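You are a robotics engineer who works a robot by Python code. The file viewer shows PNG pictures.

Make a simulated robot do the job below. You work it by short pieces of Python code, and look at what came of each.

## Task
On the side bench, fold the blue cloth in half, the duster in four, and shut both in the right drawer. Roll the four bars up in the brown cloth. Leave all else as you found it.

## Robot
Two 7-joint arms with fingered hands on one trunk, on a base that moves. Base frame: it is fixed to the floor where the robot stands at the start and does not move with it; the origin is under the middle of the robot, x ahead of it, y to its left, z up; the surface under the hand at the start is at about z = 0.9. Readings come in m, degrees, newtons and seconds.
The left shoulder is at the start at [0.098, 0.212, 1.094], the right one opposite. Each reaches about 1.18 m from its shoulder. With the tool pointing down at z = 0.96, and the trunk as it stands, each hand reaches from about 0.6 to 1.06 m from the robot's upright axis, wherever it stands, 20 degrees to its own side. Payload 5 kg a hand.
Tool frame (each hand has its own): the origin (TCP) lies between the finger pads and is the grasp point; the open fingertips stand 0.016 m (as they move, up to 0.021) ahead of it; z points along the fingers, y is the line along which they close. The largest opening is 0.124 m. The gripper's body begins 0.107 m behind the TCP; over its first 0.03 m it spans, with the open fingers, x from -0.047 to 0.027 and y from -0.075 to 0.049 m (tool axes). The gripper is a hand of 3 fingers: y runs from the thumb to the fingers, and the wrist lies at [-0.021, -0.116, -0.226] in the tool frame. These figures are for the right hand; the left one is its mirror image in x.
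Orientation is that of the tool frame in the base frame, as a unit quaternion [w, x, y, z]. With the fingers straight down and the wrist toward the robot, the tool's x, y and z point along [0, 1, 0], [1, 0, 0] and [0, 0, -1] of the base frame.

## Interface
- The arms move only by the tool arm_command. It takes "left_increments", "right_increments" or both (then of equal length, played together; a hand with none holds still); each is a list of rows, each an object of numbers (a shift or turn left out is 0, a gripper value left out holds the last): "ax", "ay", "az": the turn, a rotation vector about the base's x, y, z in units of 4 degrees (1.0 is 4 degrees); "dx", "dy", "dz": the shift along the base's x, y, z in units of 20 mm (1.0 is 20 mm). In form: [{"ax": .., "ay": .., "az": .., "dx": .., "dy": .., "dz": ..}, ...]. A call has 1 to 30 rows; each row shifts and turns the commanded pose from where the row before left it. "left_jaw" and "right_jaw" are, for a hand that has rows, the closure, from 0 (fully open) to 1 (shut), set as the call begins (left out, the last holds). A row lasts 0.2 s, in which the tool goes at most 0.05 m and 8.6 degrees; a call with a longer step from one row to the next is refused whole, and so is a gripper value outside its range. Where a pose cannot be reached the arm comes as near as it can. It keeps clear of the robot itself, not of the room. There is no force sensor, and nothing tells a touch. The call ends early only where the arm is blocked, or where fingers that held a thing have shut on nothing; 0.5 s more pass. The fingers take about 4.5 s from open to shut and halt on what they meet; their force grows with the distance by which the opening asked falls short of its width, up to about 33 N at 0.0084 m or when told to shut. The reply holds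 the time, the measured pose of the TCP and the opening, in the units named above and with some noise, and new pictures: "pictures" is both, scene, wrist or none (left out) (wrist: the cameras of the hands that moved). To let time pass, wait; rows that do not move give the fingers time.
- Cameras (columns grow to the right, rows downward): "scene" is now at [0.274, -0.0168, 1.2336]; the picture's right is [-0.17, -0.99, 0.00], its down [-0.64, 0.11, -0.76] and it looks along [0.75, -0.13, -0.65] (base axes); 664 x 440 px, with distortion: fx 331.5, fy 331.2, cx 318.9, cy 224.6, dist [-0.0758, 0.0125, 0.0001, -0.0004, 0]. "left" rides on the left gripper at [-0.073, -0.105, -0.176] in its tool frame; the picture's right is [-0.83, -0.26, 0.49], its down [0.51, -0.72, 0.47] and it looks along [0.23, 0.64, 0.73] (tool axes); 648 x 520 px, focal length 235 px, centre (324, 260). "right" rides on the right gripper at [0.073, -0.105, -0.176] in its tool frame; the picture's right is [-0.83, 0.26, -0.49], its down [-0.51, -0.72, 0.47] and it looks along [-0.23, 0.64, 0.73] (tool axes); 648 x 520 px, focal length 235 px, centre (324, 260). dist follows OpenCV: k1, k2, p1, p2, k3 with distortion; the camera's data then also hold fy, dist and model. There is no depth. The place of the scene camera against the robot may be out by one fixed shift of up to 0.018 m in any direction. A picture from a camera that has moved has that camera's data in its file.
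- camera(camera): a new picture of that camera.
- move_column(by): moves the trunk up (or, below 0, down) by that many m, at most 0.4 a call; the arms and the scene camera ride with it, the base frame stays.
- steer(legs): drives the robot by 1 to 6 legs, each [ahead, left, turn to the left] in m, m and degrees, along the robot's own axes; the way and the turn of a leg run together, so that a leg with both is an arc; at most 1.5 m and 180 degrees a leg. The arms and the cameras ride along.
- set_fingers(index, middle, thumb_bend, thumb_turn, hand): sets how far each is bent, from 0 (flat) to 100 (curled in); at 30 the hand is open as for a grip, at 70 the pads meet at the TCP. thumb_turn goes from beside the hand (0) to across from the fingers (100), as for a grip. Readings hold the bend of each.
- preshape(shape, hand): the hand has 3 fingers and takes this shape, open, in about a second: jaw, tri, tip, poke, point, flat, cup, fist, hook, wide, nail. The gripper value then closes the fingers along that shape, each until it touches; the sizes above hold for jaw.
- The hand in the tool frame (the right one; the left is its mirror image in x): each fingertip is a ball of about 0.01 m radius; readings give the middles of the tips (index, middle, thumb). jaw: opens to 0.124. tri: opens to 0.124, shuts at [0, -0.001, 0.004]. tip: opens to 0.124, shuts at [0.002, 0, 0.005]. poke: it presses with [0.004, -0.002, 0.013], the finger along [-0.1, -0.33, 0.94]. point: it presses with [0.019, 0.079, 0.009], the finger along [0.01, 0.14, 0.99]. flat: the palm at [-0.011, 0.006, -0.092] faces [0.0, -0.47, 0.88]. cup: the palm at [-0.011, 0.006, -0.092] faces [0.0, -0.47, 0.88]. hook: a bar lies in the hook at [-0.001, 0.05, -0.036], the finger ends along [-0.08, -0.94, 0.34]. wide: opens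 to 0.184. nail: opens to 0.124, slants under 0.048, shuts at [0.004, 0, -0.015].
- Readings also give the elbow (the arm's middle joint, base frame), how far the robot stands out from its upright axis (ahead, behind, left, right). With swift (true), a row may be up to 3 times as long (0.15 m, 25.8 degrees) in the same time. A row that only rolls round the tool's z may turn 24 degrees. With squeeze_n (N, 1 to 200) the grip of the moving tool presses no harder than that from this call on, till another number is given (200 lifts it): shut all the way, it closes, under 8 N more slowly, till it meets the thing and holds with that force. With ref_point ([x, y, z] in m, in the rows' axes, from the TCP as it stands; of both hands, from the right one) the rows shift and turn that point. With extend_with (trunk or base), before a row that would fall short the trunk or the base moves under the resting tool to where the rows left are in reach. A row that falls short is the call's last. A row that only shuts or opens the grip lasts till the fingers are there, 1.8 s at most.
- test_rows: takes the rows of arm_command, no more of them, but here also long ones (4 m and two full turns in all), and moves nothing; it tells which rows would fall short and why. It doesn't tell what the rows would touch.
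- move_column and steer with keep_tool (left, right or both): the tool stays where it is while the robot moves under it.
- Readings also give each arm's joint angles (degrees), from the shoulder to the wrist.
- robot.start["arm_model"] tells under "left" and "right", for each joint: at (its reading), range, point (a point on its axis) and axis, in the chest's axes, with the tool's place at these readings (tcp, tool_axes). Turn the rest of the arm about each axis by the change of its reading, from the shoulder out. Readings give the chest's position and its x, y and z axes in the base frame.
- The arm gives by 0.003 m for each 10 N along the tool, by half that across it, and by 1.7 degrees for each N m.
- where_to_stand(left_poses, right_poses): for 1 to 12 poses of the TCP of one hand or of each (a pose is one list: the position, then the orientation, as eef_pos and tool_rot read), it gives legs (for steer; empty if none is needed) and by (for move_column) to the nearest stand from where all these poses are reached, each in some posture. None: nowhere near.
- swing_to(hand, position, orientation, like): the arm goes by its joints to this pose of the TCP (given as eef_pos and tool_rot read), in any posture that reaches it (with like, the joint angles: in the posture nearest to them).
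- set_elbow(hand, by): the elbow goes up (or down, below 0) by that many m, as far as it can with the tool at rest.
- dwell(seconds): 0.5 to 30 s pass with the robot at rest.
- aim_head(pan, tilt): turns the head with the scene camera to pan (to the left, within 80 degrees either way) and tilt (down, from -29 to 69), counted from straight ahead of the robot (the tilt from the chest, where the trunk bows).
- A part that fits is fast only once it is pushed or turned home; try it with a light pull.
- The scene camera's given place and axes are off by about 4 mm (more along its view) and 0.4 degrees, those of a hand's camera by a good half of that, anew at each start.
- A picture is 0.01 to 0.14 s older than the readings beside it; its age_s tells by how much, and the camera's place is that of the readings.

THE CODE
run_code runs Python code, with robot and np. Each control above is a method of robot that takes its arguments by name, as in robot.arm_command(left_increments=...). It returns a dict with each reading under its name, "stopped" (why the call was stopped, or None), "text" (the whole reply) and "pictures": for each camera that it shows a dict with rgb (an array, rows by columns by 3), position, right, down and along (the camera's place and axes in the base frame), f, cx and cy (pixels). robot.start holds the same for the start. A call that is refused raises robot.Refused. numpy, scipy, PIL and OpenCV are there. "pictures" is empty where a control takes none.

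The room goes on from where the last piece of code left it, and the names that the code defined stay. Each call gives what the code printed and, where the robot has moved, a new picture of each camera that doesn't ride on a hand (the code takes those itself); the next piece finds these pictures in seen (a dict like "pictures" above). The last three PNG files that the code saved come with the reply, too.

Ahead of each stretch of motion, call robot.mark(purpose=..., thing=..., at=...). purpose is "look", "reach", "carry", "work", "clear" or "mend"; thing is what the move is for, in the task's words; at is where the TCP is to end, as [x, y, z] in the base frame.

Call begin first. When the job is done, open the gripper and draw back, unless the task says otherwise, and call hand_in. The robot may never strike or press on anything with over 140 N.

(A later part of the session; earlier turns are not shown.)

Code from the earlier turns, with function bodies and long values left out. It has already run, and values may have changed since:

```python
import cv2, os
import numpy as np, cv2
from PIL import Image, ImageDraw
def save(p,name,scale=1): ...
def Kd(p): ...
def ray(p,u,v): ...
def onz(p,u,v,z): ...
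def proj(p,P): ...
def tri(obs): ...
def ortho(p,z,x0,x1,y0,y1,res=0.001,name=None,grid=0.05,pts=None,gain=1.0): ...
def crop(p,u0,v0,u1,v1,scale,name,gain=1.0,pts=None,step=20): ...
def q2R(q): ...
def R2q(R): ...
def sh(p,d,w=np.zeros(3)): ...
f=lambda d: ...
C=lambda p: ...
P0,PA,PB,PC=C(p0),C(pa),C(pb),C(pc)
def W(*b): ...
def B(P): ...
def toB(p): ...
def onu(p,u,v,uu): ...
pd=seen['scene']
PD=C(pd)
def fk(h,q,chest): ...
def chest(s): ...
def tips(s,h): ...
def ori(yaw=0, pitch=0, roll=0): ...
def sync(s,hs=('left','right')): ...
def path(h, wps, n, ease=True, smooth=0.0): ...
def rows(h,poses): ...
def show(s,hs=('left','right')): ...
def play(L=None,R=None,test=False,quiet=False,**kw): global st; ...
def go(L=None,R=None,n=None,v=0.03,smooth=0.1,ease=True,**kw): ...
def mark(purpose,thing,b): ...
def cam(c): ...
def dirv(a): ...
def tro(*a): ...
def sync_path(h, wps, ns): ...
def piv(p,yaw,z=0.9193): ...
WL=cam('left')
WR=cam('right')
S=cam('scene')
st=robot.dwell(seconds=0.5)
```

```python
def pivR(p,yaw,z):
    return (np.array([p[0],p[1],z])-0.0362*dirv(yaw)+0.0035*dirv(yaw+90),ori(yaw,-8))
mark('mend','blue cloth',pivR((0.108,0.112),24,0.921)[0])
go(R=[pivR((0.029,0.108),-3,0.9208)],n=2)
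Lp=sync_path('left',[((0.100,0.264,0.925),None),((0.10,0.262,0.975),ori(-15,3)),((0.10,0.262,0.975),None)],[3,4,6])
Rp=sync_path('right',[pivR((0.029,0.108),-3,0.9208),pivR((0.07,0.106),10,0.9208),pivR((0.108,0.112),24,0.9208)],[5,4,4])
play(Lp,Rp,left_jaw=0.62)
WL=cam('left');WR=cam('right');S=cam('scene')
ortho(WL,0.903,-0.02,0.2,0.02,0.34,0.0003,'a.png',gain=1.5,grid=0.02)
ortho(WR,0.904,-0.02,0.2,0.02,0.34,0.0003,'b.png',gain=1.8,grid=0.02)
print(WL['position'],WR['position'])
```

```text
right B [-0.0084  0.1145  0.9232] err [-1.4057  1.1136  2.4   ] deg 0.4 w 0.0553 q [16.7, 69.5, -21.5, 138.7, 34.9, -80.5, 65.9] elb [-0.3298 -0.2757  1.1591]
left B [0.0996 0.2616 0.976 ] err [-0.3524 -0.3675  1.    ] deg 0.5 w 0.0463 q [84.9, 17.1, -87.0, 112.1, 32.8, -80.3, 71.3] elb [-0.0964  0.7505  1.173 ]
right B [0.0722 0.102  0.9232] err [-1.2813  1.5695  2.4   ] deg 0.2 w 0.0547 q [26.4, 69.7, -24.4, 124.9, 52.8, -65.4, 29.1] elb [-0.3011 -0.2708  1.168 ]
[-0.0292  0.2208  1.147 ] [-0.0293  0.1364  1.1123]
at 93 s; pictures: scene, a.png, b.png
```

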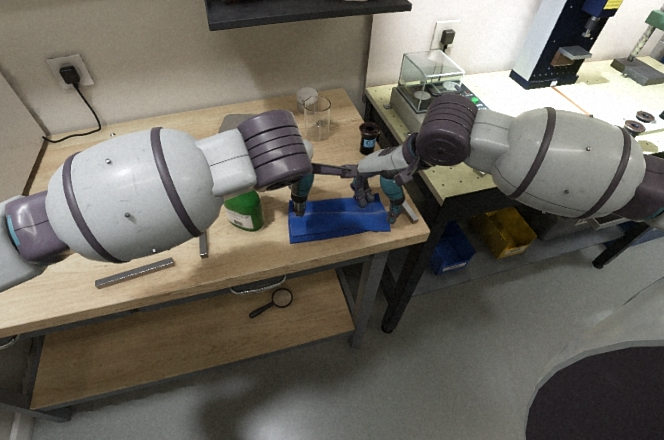

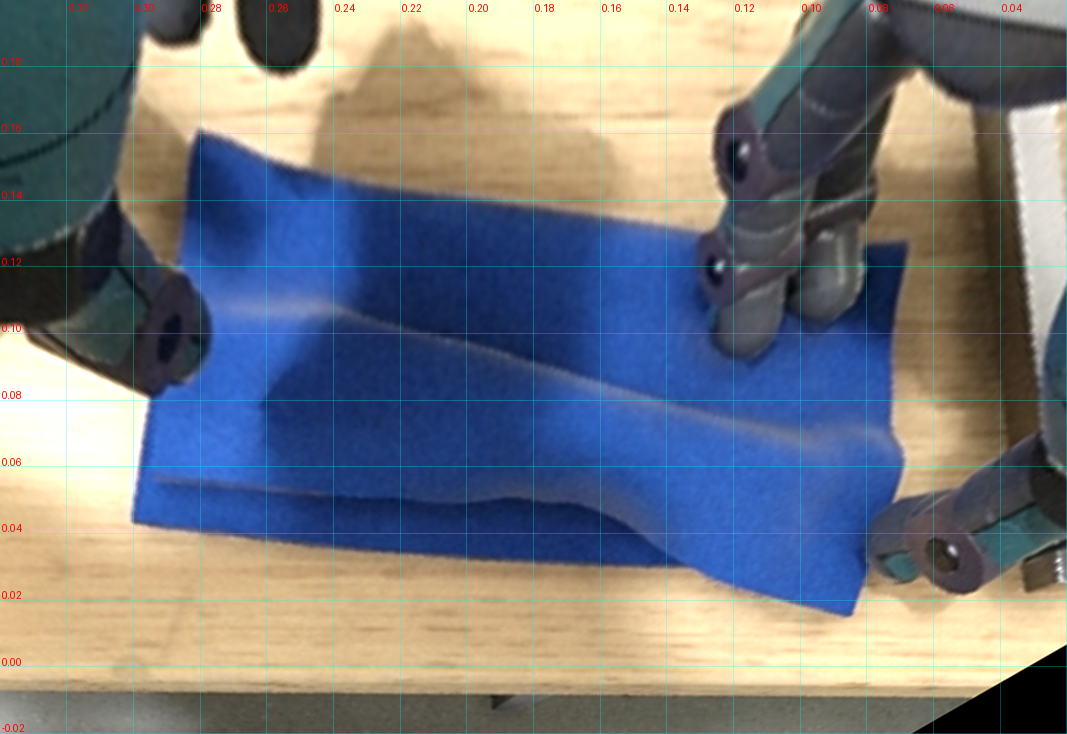

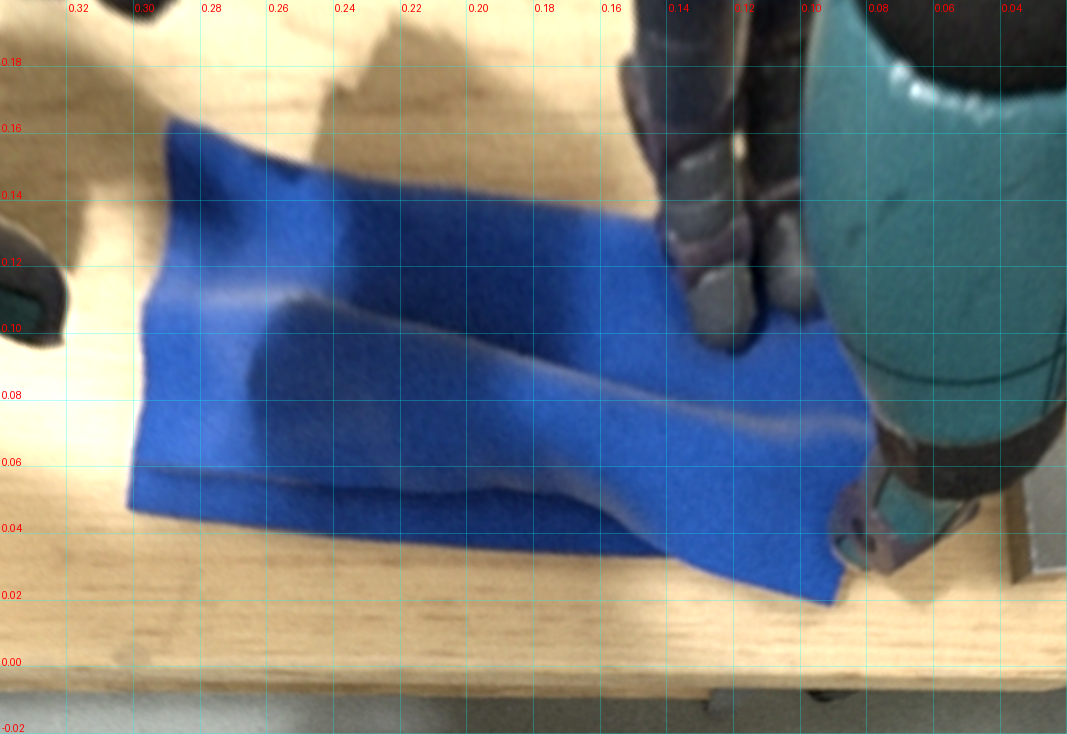

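```python
crop(pd,530,190,664,260,8,'c.png',1.0,None,10)
mark('reach','duster',(0.33,-0.04,1.33))
Lw=[((0.08,0.25,1.10),None),((0.14,0.24,1.27),ori(-18,15)),((0.31,0.21,1.33),ori(-20,25))]
Rw=[((0.072,0.10,0.99),None),((0.14,0.03,1.24),ori(18,15)),((0.32,-0.04,1.33),ori(15,28))]
r=go(L=Lw,R=Rw,n=20,test=True)
print('lamp shelf',tri([(toB(PC),633,80),(toB(PD),587,222)]),tri([(toB(PC),586,104),(toB(PD),552,213)]))
```

```text
every row is in reach
left fingertips at the last pose, as now bent (base frame): [[0.808, -0.306, 1.34], [0.82, -0.285, 1.34], [0.758, -0.268, 1.312]]
right fingertips at the last pose, as now bent (base frame): [[0.786, -0.517, 1.344], [0.789, -0.542, 1.345], [0.719, -0.533, 1.309]]
lamp shelf (array([ 0.4378, -0.0599,  1.4941]), [0.0019, 0.0019]) (array([ 0.6341, -0.0883,  1.5016]), [0.0016, 0.0016])
at 93 s; pictures: scene, c.png
```

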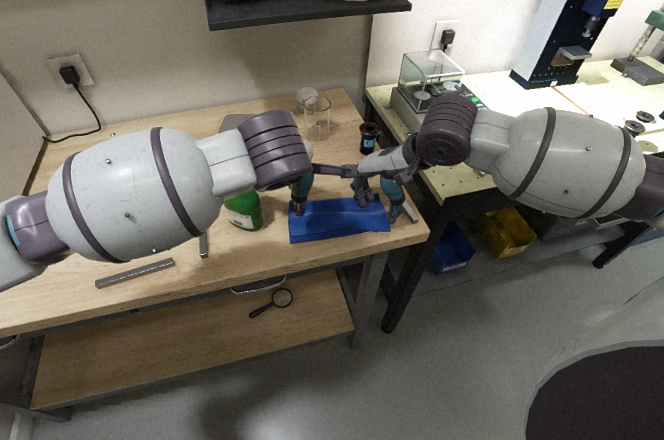

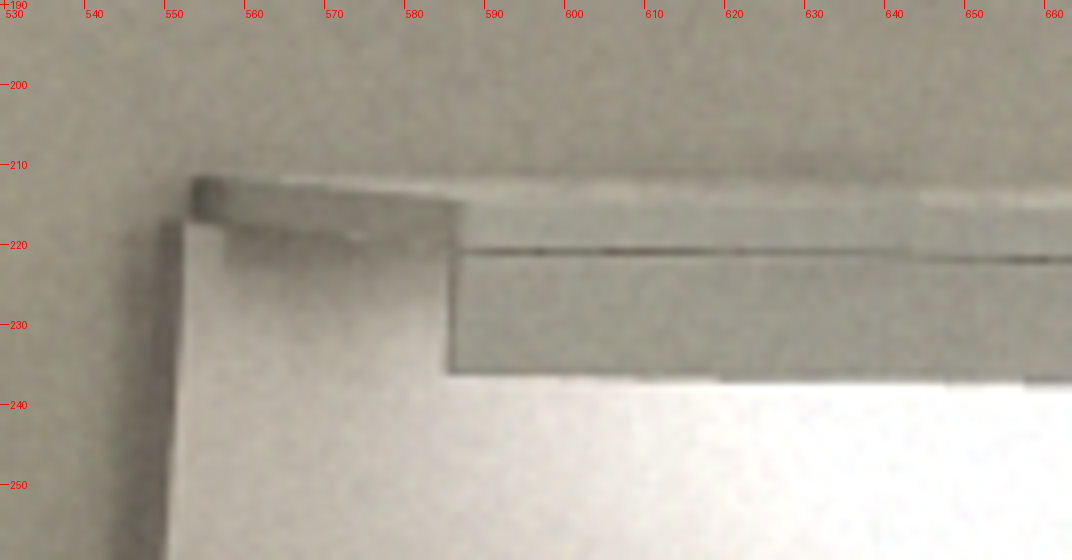

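```python
go(L=Lw,R=Rw,n=20,left_jaw=0.55,right_jaw=0.55)
S=cam('scene');Sblue=S;ortho(S,0.903,-0.02,0.2,0.02,0.34,0.0005,'c.png',gain=1.2,grid=0.02)
WL=cam('left');WR=cam('right')
save(WL,'a.png',1.6);save(WR,'b.png',1.6)
```

```text
left B [0.3094 0.2095 1.3314] err [-0.554  -0.4786  1.4   ] deg 0.4 w 0.0538 q [104.7, 7.2, -70.4, 88.1, 40.9, -68.6, 51.8] elb [-0.0415  0.6787  1.3419]
right B [ 0.3185 -0.0388  1.3316] err [-1.4952  1.1654  1.6   ] deg 0.3 w 0.055 q [1.1, 109.8, 15.4, 101.5, 84.2, -23.6, 27.0] elb [-0.2896 -0.2729  1.495 ]
at 97 s; pictures: scene, c.png, a.png, b.png
```

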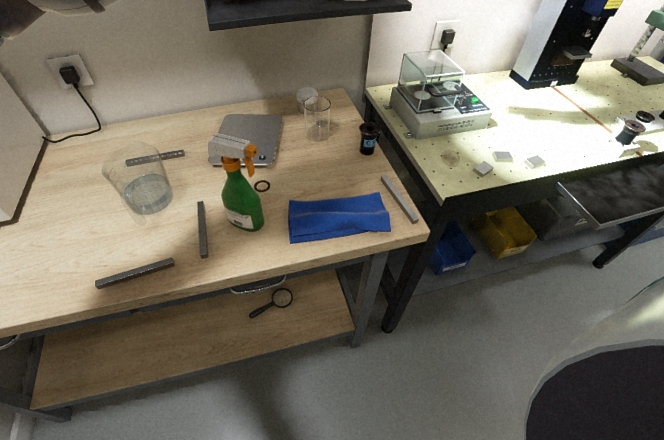

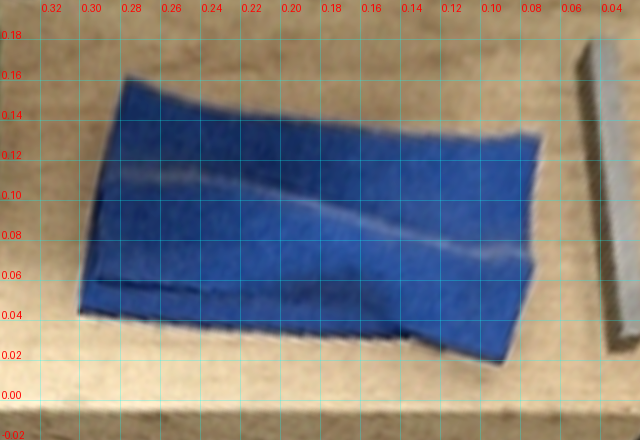

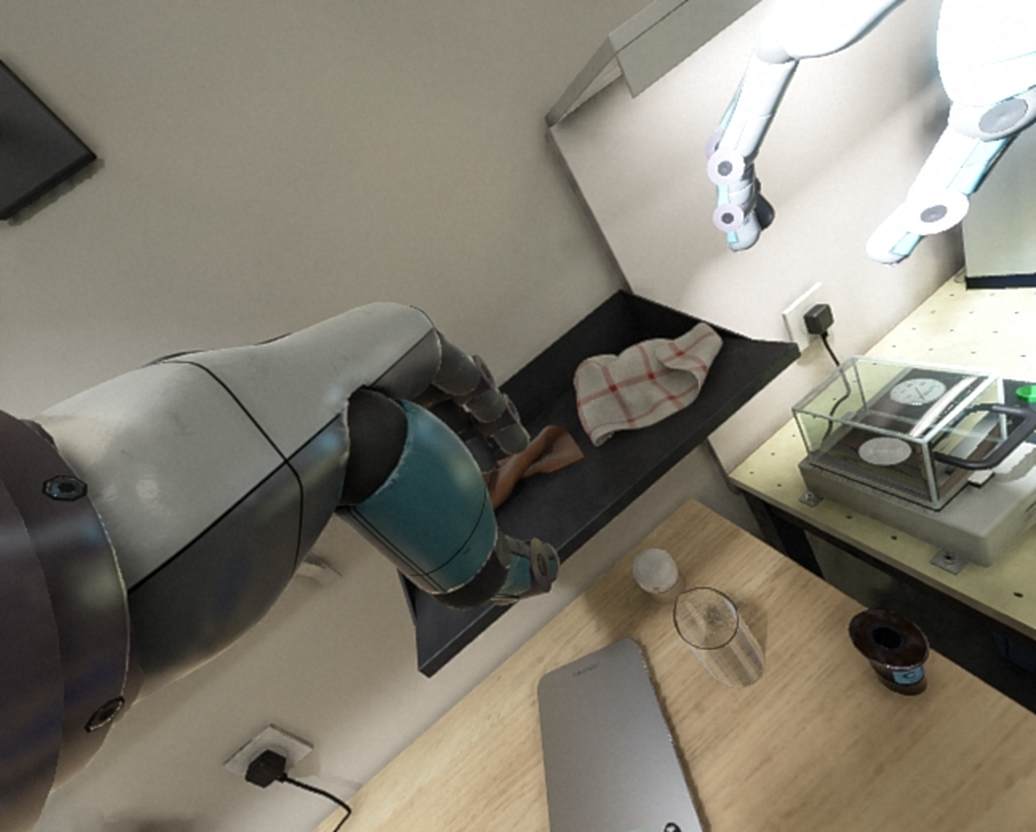

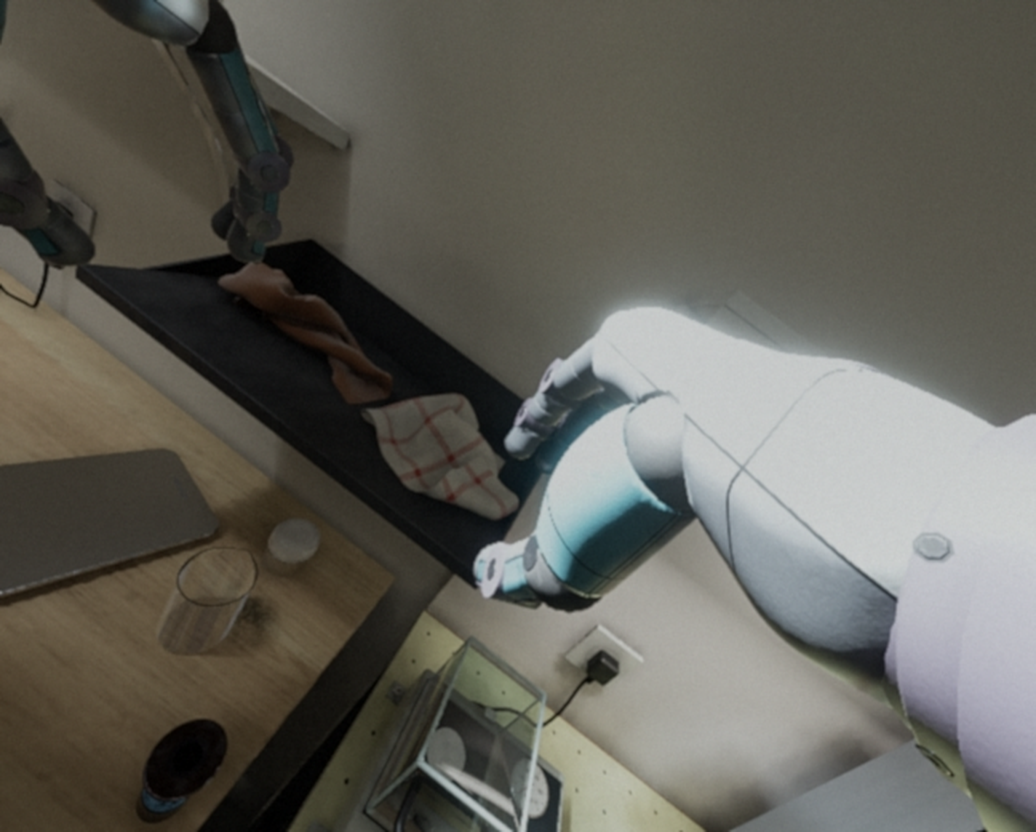

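```python
DL,DR=WL,WR
crop(WL,340,185,470,295,9,'a.png',1.7,None,10);crop(WR,210,230,340,340,9,'b.png',2.0,None,10)
a=ortho(WL,1.222,0.38,0.62,-0.1,0.16,0.0004,'o1.png',gain=1.6,grid=0.02);b=ortho(WR,1.222,0.38,0.62,-0.1,0.16,0.0004,'o2.png',gain=2.0,grid=0.02)
def hcat(names,out):
    ims=[Image.open(n) for n in names];I=Image.new('RGB',(sum(i.width for i in ims),max(i.height for i in ims)));x=0
    for i in ims: I.paste(i,(x,0));x+=i.width
    I.save(out)
hcat(['o1.png','o2.png'],'c.png')
os.utime('a.png');os.utime('b.png');os.utime('c.png');os.remove('o1.png');os.remove('o2.png')
print(WL['position'],WR['position'])
```

```text
[0.1254 0.1982 1.4474] [ 0.131  -0.0129  1.4381]
at 97 s; pictures: a.png, b.png, c.png
```

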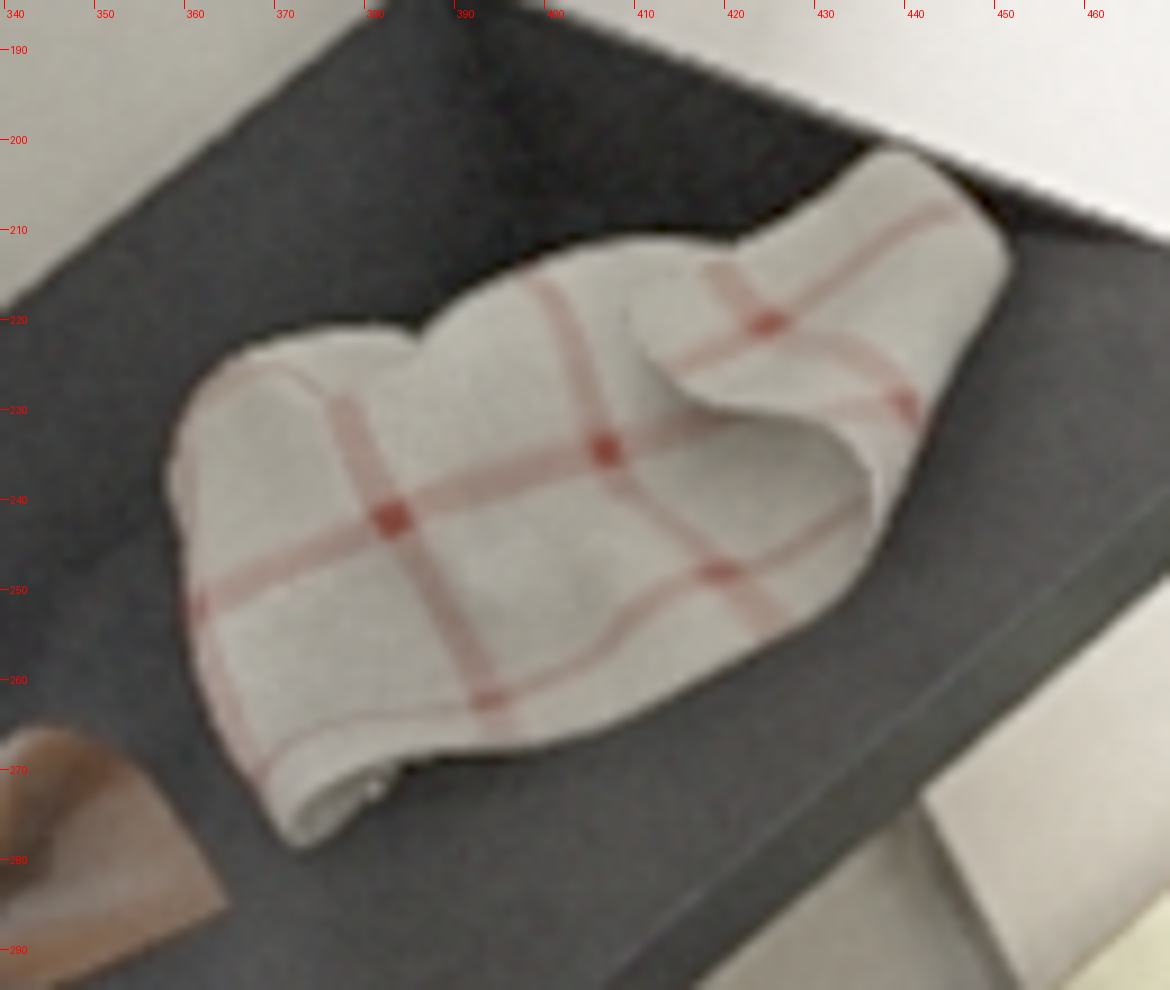

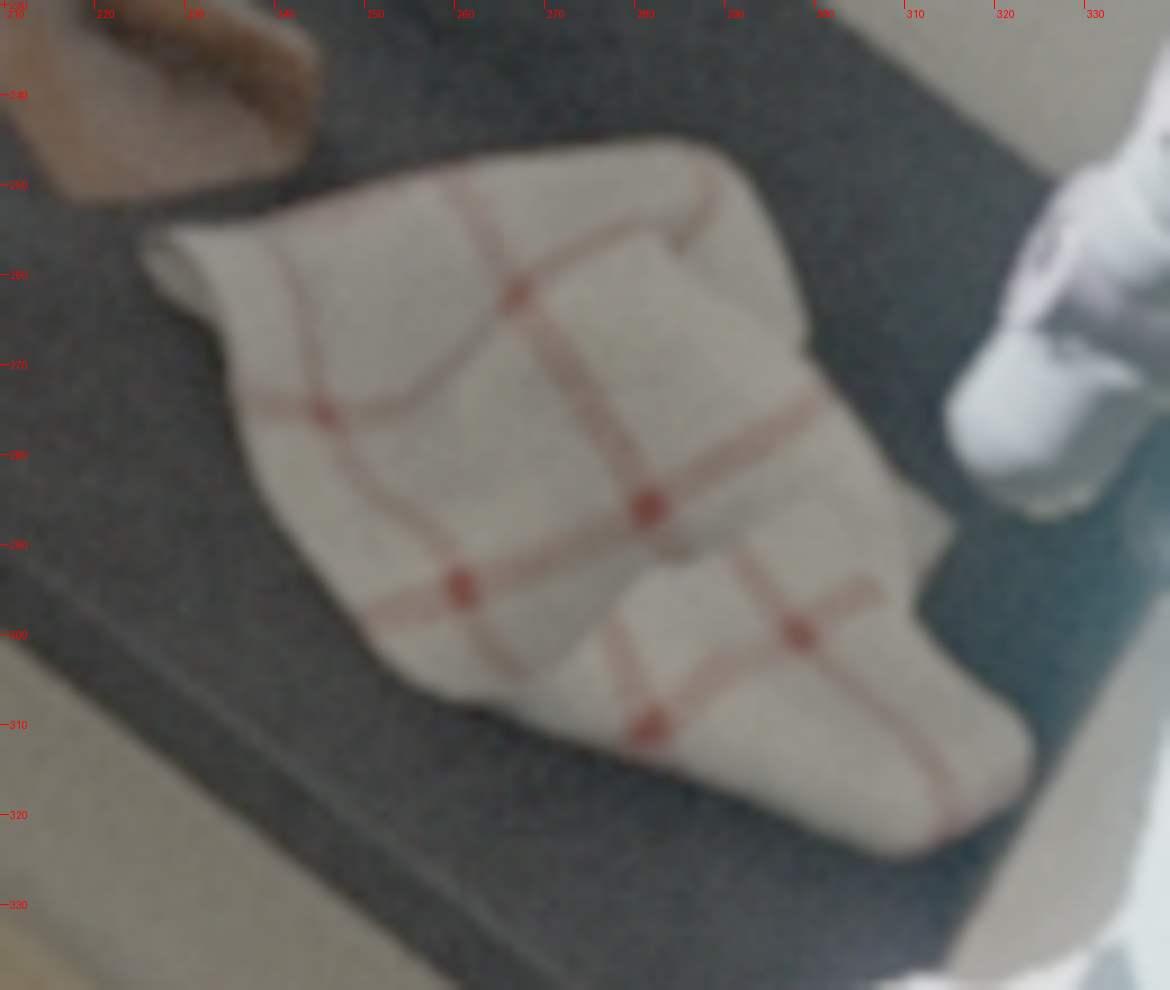

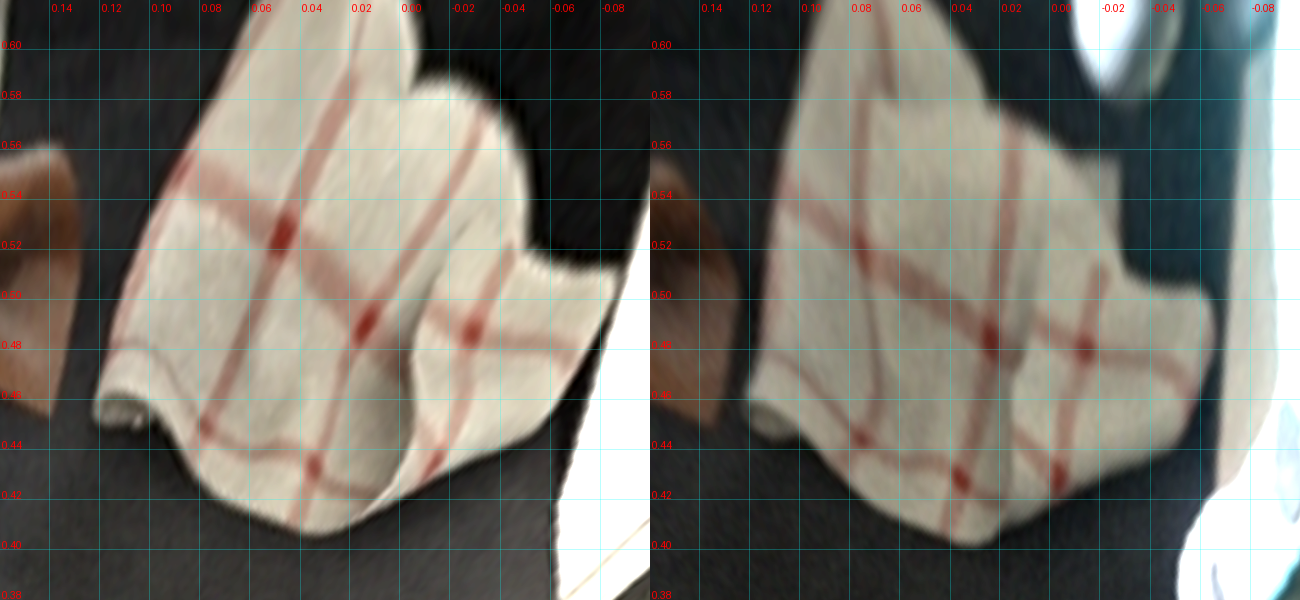

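```python
for n,a,b in [('2B',(383,242),(267,262)),('3B',(406.7,234.7),(281.5,286)),('2A',(393.5,262.3),(245.3,275.5)),('3A',(419.3,248),(260.7,295)),('4B',(425,220.5),(298.3,300)),('4A',(440,229.5),(281.7,310.5)),('1A',(368.5,271),(239,255)),('1B',(360.5,252.5),(259,248.5)),('tube',(372.5,278.5),(225.5,257)),('right lump',(451.5,213),(310,324.5)),('brown corner',(365,285),(218,251.5))]:
    print(n,tri([(DL,*a),(DR,*b)]))
print('shelf FL',tri([(DL,428/1.6,667/1.6),(DR,77/1.6,268/1.6)]))
print('shelf FR',onz(DL,797/1.6,345/1.6,1.21))
for pit in (0,15,25):
    print('pitch',pit)
    go(L=[((0.44,0.11,1.28),ori(-35,pit)),((0.461,0.097,1.226),None)],R=[((0.41,-0.02,1.28),ori(40,pit)),((0.431,-0.003,1.226),None)],test=True)
```

```text
2B (array([0.4762, 0.0655, 1.2484]), [0.0016, 0.0016])
3B (array([0.4726, 0.0226, 1.2308]), [0.0017, 0.0017])
2A (array([0.451 , 0.0776, 1.2193]), [0.0017, 0.0017])
3A (array([0.4296, 0.0361, 1.2229]), [0.0017, 0.0017])
4B (array([ 0.4617, -0.0138,  1.2356]), [0.0017, 0.0017])
4A (array([ 0.4195, -0.0036,  1.2312]), [0.0019, 0.0019])
1A (array([0.4821, 0.1146, 1.2209]), [0.0004, 0.0004])
1B (array([0.5138, 0.0996, 1.2404]), [0.0022, 0.0022])
tube (array([0.4554, 0.1224, 1.2203]), [0.0006, 0.0006])
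right lump (array([ 0.4425, -0.0511,  1.2251]), [0.0017, 0.0017])
brown corner (array([0.4581, 0.1388, 1.2182]), [0.0006, 0.0006])
shelf FL (array([0.3803, 0.3622, 1.2139]), [0.0002, 0.0002])
shelf FR [ 0.3841 -0.0737  1.21  ]
pitch 0
left hand would fall short: row 6, 7, 8, 9 (row 6: joint 2 at its end (1 is at the shoulder); short by 0.018 m and 3.0 degrees; no clear posture reaches the last pose from here; it does with the base 0.2 m ahead and 0.0 to the left; with extend_with the robot looks for a place from which the rows are in reach)
left fingertips at the last pose, as now bent (base frame): [[0.934, -0.452, 1.221], [0.953, -0.434, 1.221], [0.887, -0.393, 1.223]]
right fingertips at the last pose, as now bent (base frame): [[0.895, -0.486, 1.222], [0.908, -0.505, 1.222], [0.834, -0.531, 1.223]]
pitch 15
every row is in reach
left fingertips at the last pose, as now bent (base frame): [[0.935, -0.452, 1.231], [0.953, -0.434, 1.231], [0.889, -0.394, 1.213]]
right fingertips at the last pose, as now bent (base frame): [[0.895, -0.486, 1.232], [0.908, -0.505, 1.232], [0.836, -0.53, 1.213]]
pitch 25
every row is in reach
left fingertips at the last pose, as now bent (base frame): [[0.934, -0.451, 1.238], [0.952, -0.433, 1.238], [0.891, -0.396, 1.207]]
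right fingertips at the last pose, as now bent (base frame): [[0.894, -0.486, 1.238], [0.906, -0.506, 1.239], [0.838, -0.529, 1.207]]
at 97 s; pictures: scene
```

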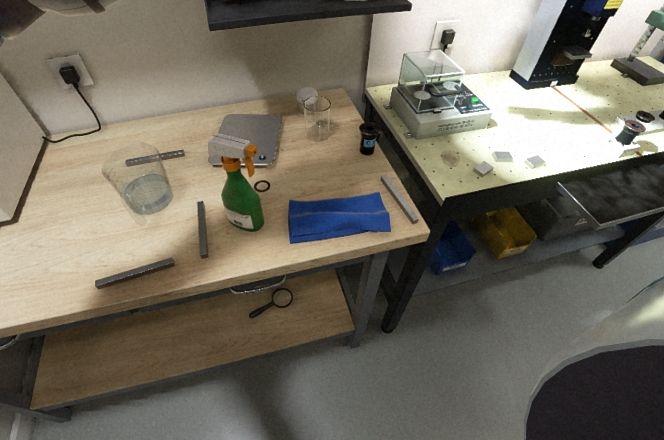

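```python
dL=np.array([0.467,0.100,0]);dR=np.array([0.445,-0.028,0])
mark('reach','duster',dL+[0,0,1.27])
st=robot.steer(legs=[[0.10,0,0]]);sync(st);print(st['robot x, y, heading'],st['stopped'])
Lw=[(dL+[-0.005,0.005,1.285],ori(-25,1))];Rw=[(dR+[-0.005,0,1.285],ori(20,1))]
r=go(L=Lw+[(dL+[0,0,1.228],None)],R=Rw+[(dR+[0,0,1.23],None)],test=True)
if 'every row' in r['text']:
    go(L=Lw,R=Rw,n=8,left_jaw=0.66,right_jaw=0.6)
    WL=cam('left');WR=cam('right')
    crop(WL,270,170,500,400,4.5,'a.png',1.6,None,10);crop(WR,150,170,380,400,4.5,'b.png',1.9,None,10)
```

```text
[0.0992, 0.001, -0.0] None
every row is in reach
left fingertips at the last pose, as now bent (base frame): [[0.946, -0.446, 1.224], [0.961, -0.426, 1.224], [0.89, -0.396, 1.223]]
right fingertips at the last pose, as now bent (base frame): [[0.913, -0.525, 1.226], [0.918, -0.548, 1.226], [0.839, -0.547, 1.225]]
left B [0.4628 0.1044 1.2843] err [ 0.7835 -0.6259 -0.7   ] deg 0.3 w 0.0427 q [116.2, -19.4, -81.6, 36.9, 77.2, -65.8, 24.7] elb [0.0453 0.4712 1.424 ]
right B [ 0.4398 -0.0298  1.2849] err [-0.2034 -1.823  -0.1   ] deg 0.1 w 0.0505 q [-19.9, 122.0, 29.1, 81.4, 119.6, -45.9, -4.1] elb [-0.0969 -0.1889  1.5389]
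at 102 s; pictures: scene, a.png, b.png
```

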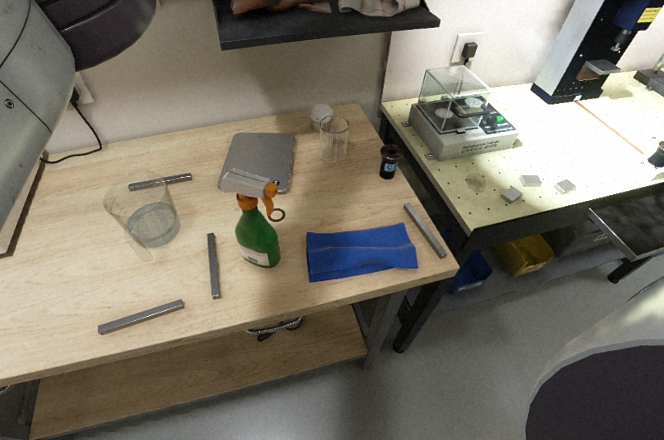

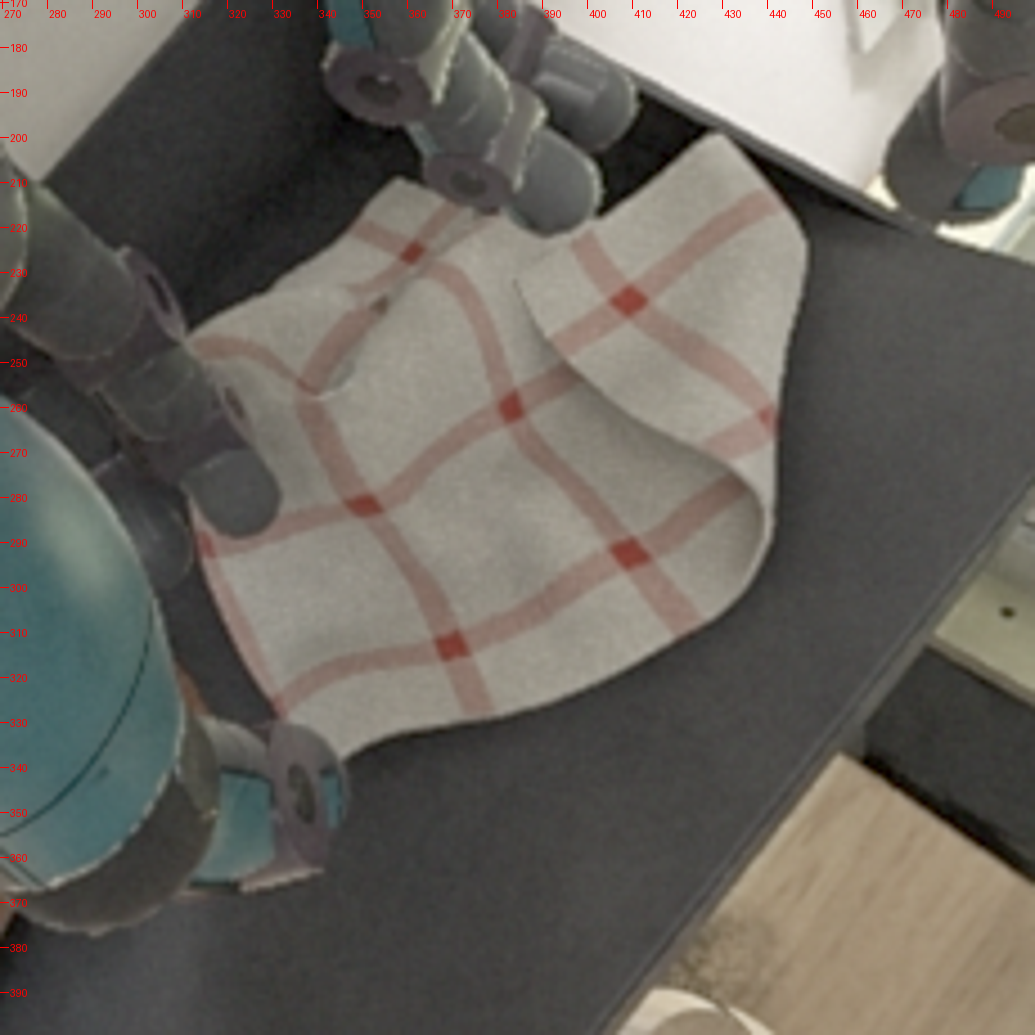

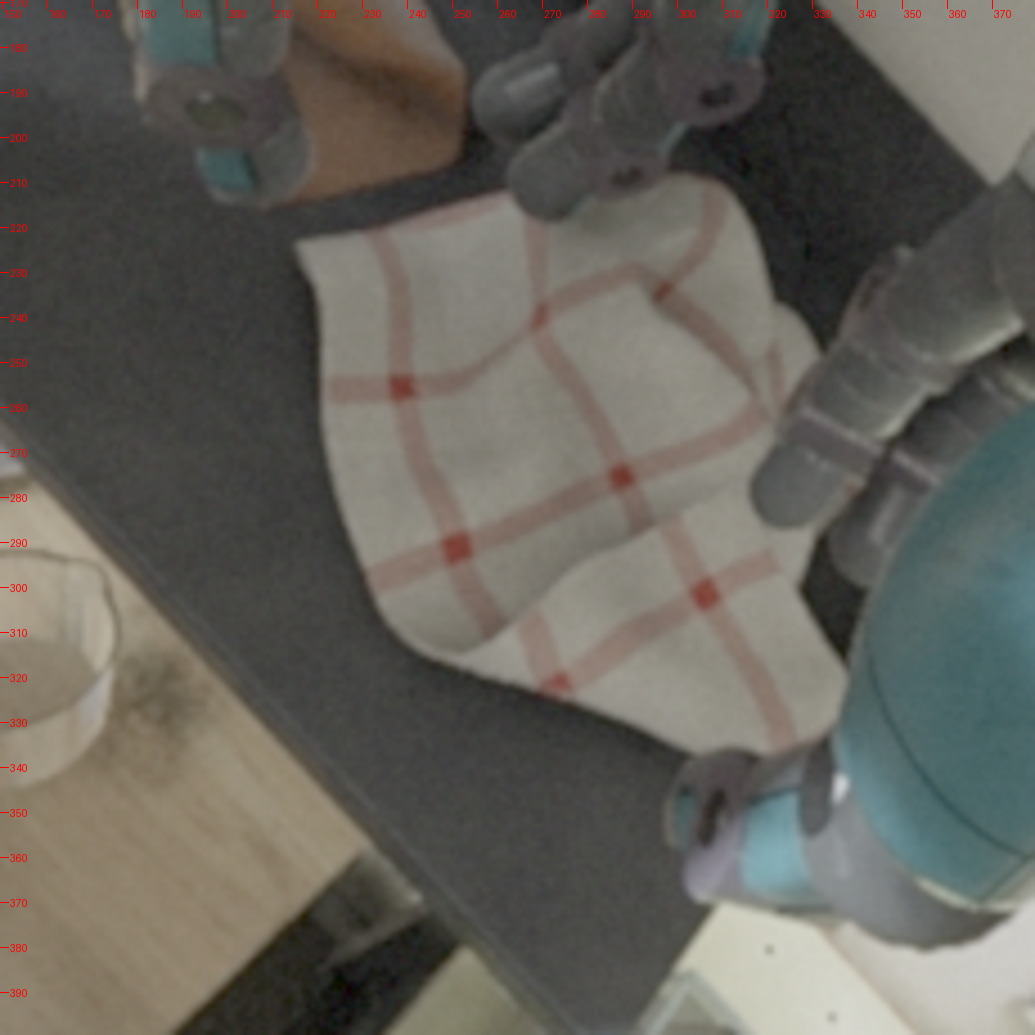

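```python
for n,a,b in [('2A',(370,313),(239,255.3)),('3A',(409.3,292.3),(251,290.7)),('4A',(440,262),(273,321.5)),('4B',(409,236),(306,301.5)),('far corner x',(361,225.5),(321.5,252))]:
    print(n,tri([(WL,*a),(WR,*b)]))
print('tube',onz(WR,215,223.5,1.222),'shelf edge',onz(WL,450,335,1.212),onz(WR,220,340,1.212))
go(L=[(dL+[0,0,1.229],ori(-25,0))],R=[(dR+[0,0.002,1.232],ori(20,0))],n=6)
for h in('left','right'): print(st[h+'_fingertips'],st[h+'_bend'])
WL=cam('left');WR=cam('right')
crop(WL,270,130,520,400,4,'a.png',1.6,None,10);crop(WR,130,130,380,400,4,'b.png',1.9,None,10)
```

```text
2A (array([0.4608, 0.0789, 1.2085]), [0.0016, 0.0016])
3A (array([0.437 , 0.0355, 1.2158]), [0.0018, 0.0018])
4A (array([ 0.4265, -0.0055,  1.2267]), [0.0027, 0.0027])
4B (array([ 0.4717, -0.0164,  1.2291]), [0.003, 0.003])
far corner x (array([0.5038, 0.0126, 1.2698]), [0.0013, 0.0013])
tube [0.4573 0.1216 1.222 ] shelf edge [0.3856 0.0474 1.212 ] [0.3797 0.0179 1.212 ]
left B [0.4664 0.0996 1.2348] err [-0.5735 -0.386   5.8   ] deg 0.4 w 0.0433 q [112.4, -20.4, -82.5, 36.0, 74.6, -63.8, 24.7] elb [0.0474 0.4635 1.396 ]
right B [ 0.443  -0.0266  1.2332] err [-1.9877 -0.6434  1.2   ] deg 0.3 w 0.0505 q [-24.1, 121.8, 28.7, 82.2, 118.5, -41.9, -3.6] elb [-0.0839 -0.1875  1.525 ]
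[[-0.0093, 0.0313, 0.0049], [0.016, 0.0297, 0.0035], [0.0012, -0.0319, 0.0028]] [56.0, 57.0, 55.0, 100.0]
[[0.0081, 0.0349, 0.005], [-0.0147, 0.0344, 0.0038], [-0.0003, -0.0354, 0.0033]] [54.0, 54.0, 53.0, 100.0]
at 104 s; pictures: scene, a.png, b.png
```

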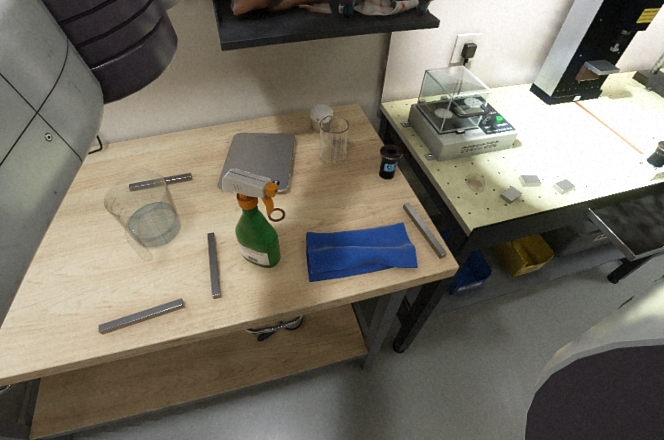

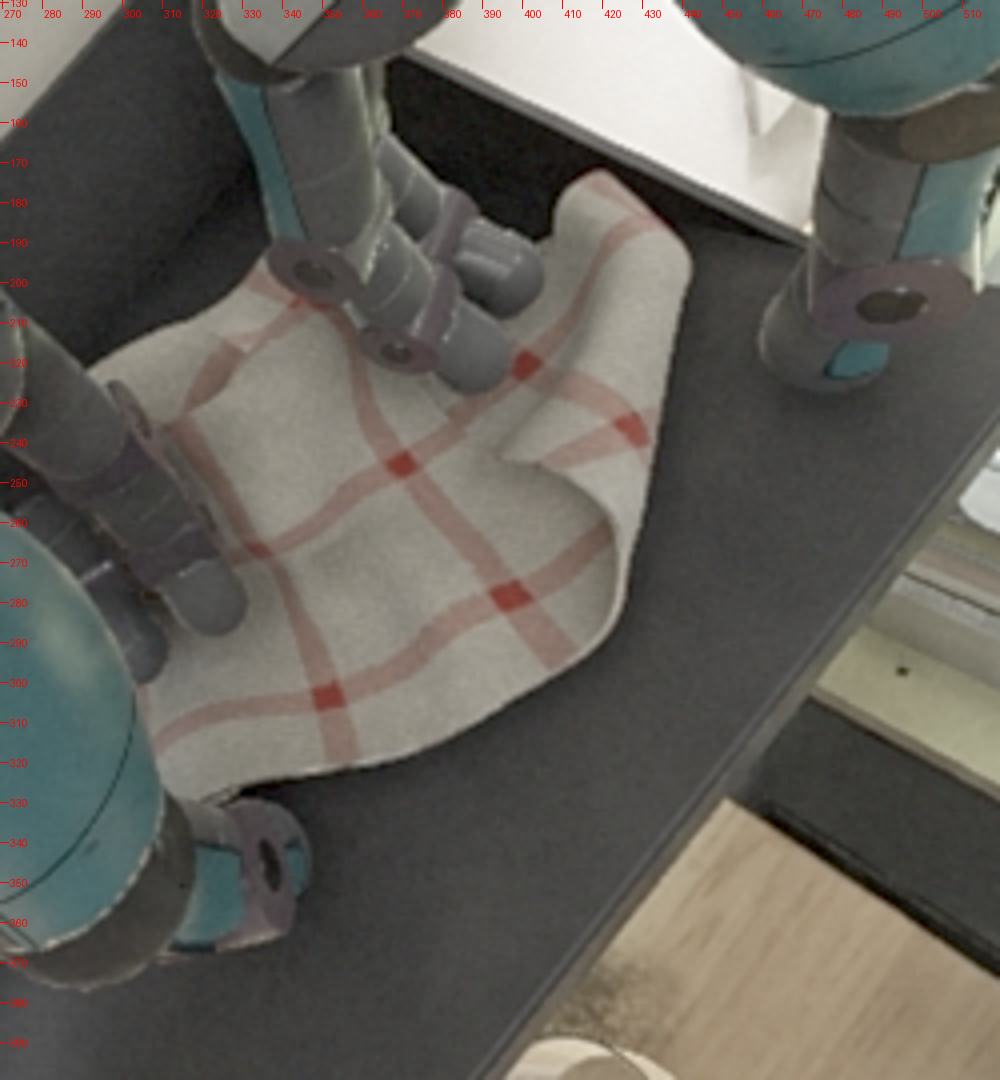

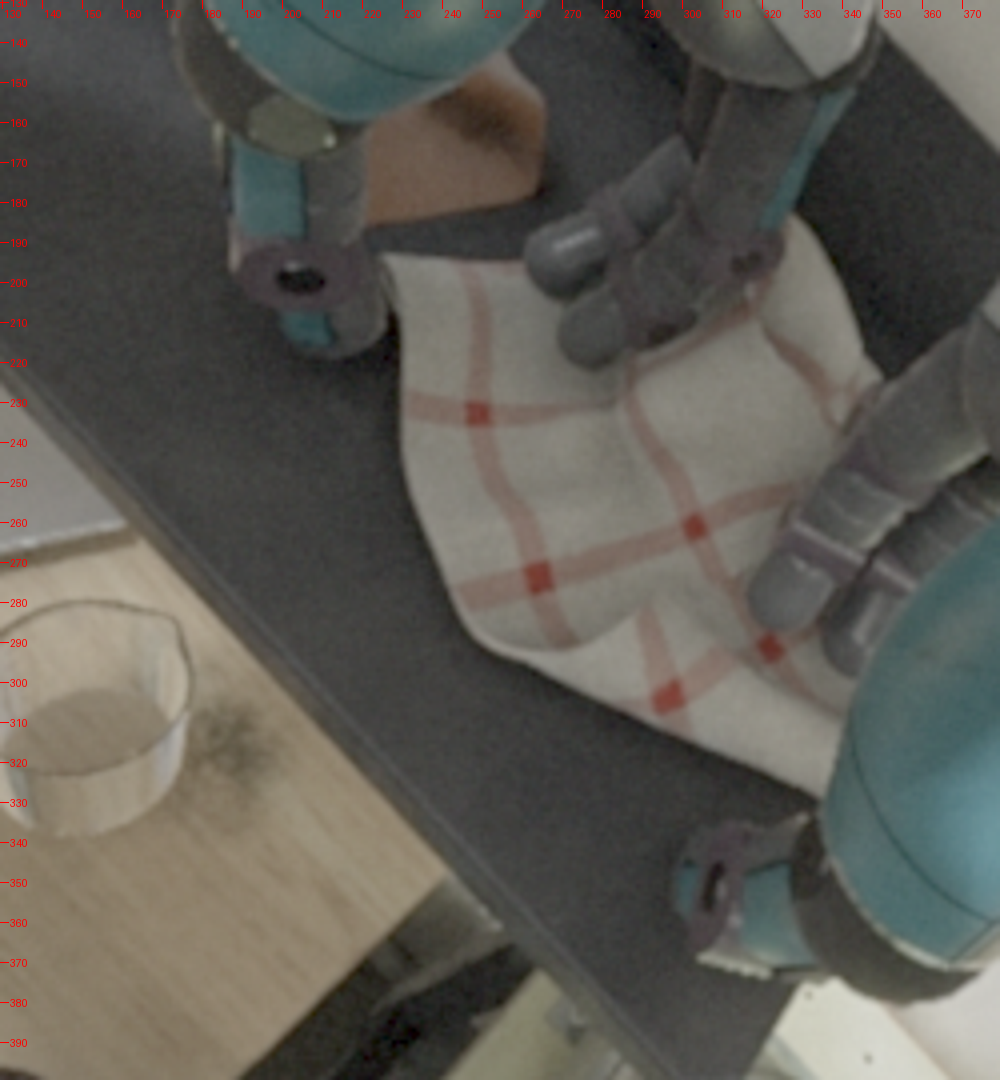

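```python
mark('work','duster',dL+[0,0,1.231])
go(L=[(dL+[0,0,1.2318],ori(-25,3)),(dL+[0,0,1.2305],ori(-25,3))],R=[(dR+[0,0.002,1.231],ori(20,1))],n=10,left_jaw=1,right_jaw=1)
for h in('left','right'): print(st[h+'_fingertips'],st[h+'_bend'])
WL=cam('left');WR=cam('right')
crop(WL,270,130,520,400,4,'a.png',1.6,None,10);crop(WR,130,130,380,400,4,'b.png',1.9,None,10)
```

```text
left B [0.4654 0.0993 1.2361] err [-1.6415 -0.6677  5.6   ] deg 0.2 w 0.0 q [112.1, -17.9, -83.1, 41.4, 72.5, -61.9, 28.3] elb [0.0533 0.4846 1.3931]
right B [ 0.4437 -0.0264  1.2339] err [-1.3141 -0.4283  2.9   ] deg 0.2 w 0.0 q [-23.6, 121.4, 28.6, 82.8, 118.0, -41.0, -3.3] elb [-0.0866 -0.1902  1.523 ]
[[-0.0097, 0.0021, 0.0051], [0.0162, 0.0027, 0.005], [-0.0001, -0.0128, 0.0037]] [71.0, 71.0, 70.0, 100.0]
[[0.0079, 0.0066, 0.0061], [-0.0151, 0.0069, 0.0052], [0.0001, -0.0127, 0.0036]] [69.0, 71.0, 70.0, 100.0]
at 106 s; pictures: scene, a.png, b.png
```

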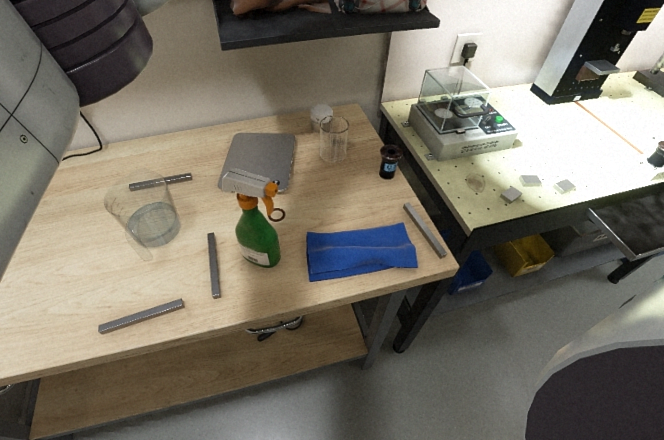

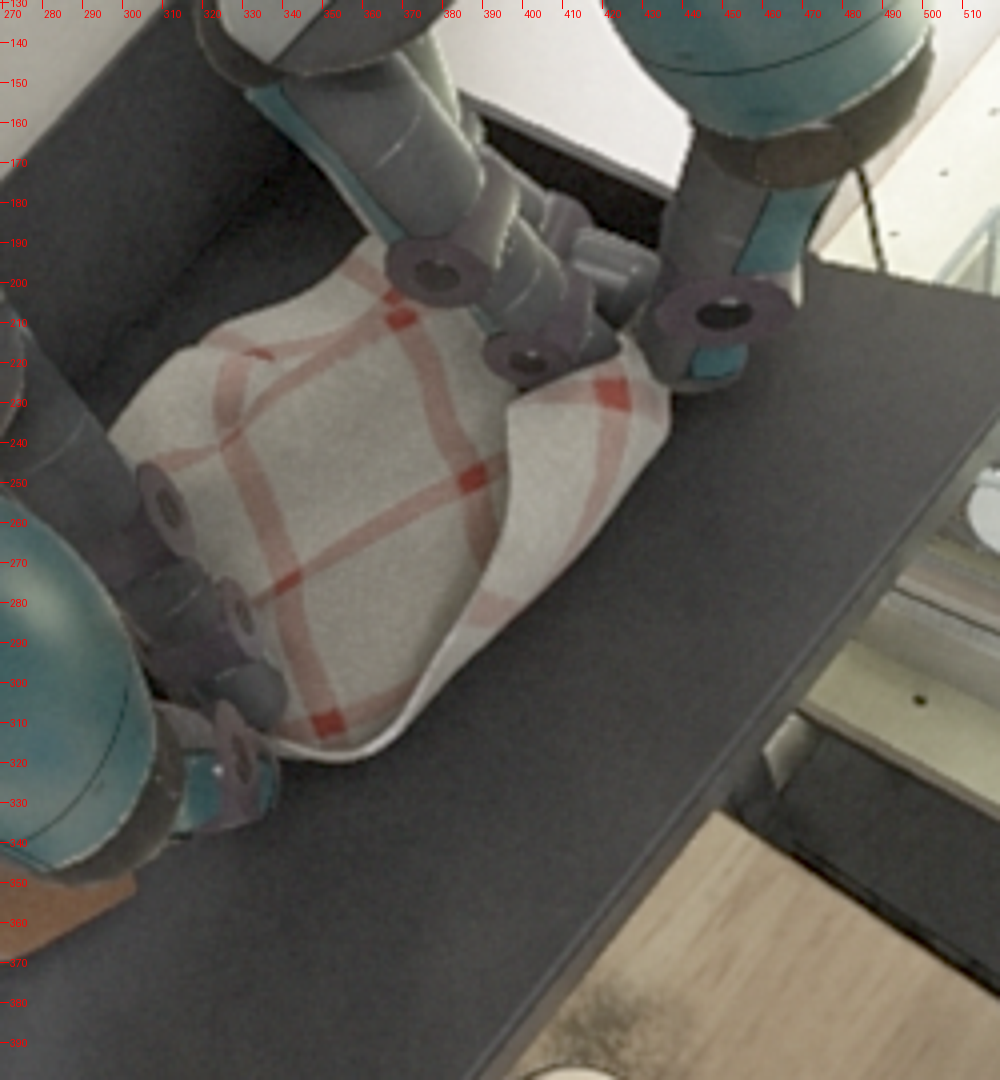

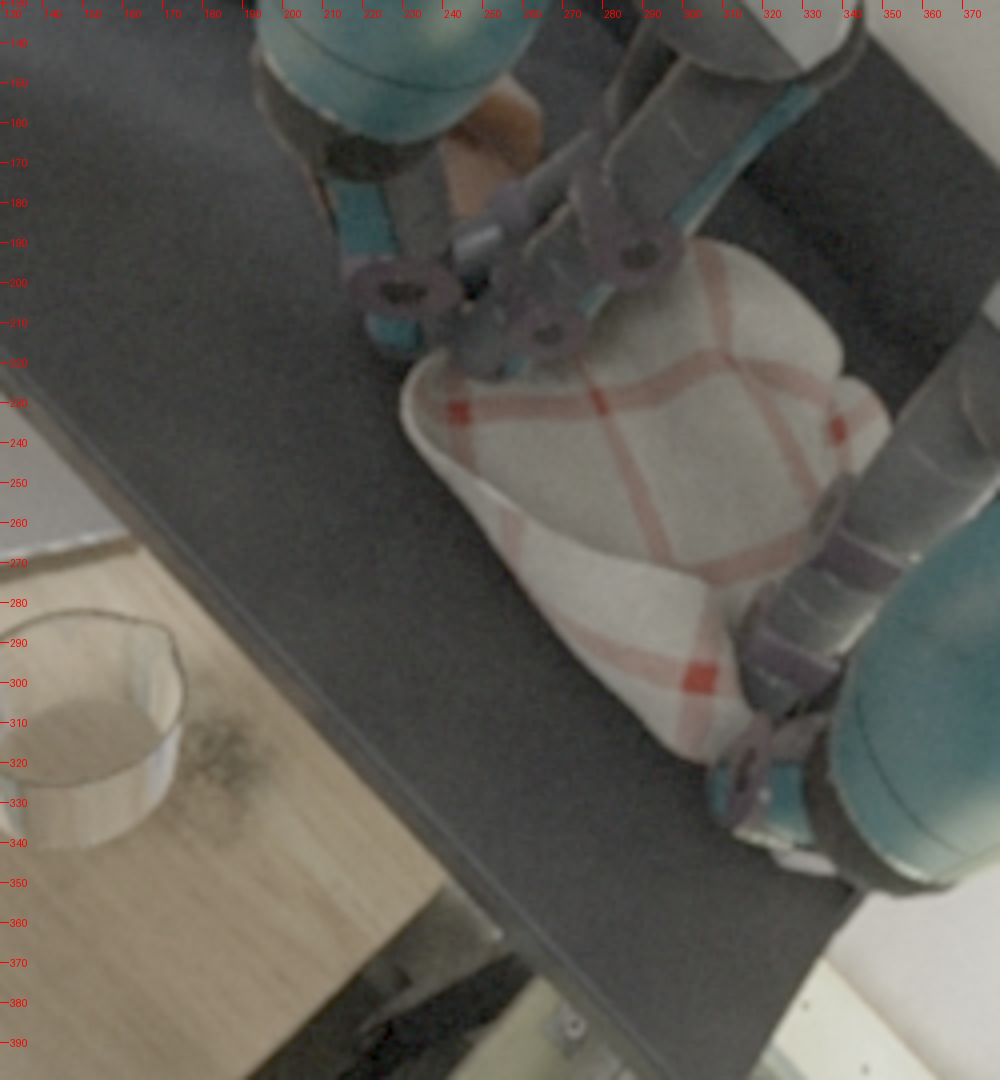

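```python
mark('carry','duster',(0.42,0.105,1.29))
go(L=[((0.46,0.10,1.26),None),((0.425,0.108,1.295),ori(-22,5))],R=[((0.44,-0.026,1.26),None),((0.42,-0.028,1.295),ori(20,5))],n=7)
for h in('left','right'): print(st[h+'_fingertips'],st[h+'_bend'])
WL=cam('left');WR=cam('right')
crop(WL,270,130,520,400,4,'a.png',1.6,None,10);crop(WR,130,130,380,400,4,'b.png',1.9,None,10)
```

```text
left B [0.4259 0.1079 1.2954] err [ 0.8851 -0.1178  0.4   ] deg 0.2 w 0.0 q [117.1, -11.8, -83.7, 55.8, 70.6, -66.2, 40.7] elb [0.055  0.5335 1.4328]
right B [ 0.4195 -0.0287  1.2949] err [-0.4762 -0.6809 -0.1   ] deg 0.3 w 0.0 q [-13.8, 118.3, 26.3, 87.5, 115.4, -42.9, -0.9] elb [-0.1276 -0.2113  1.5319]
[[-0.0087, 0.0, 0.0041], [0.0115, 0.0036, 0.0044], [0.0017, -0.0117, 0.0042]] [71.0, 71.0, 70.0, 100.0]
[[0.0091, 0.004, 0.0056], [-0.0142, 0.0034, 0.0036], [-0.0006, -0.0108, 0.0046]] [70.0, 71.0, 70.0, 100.0]
at 108 s; pictures: scene, a.png, b.png
```

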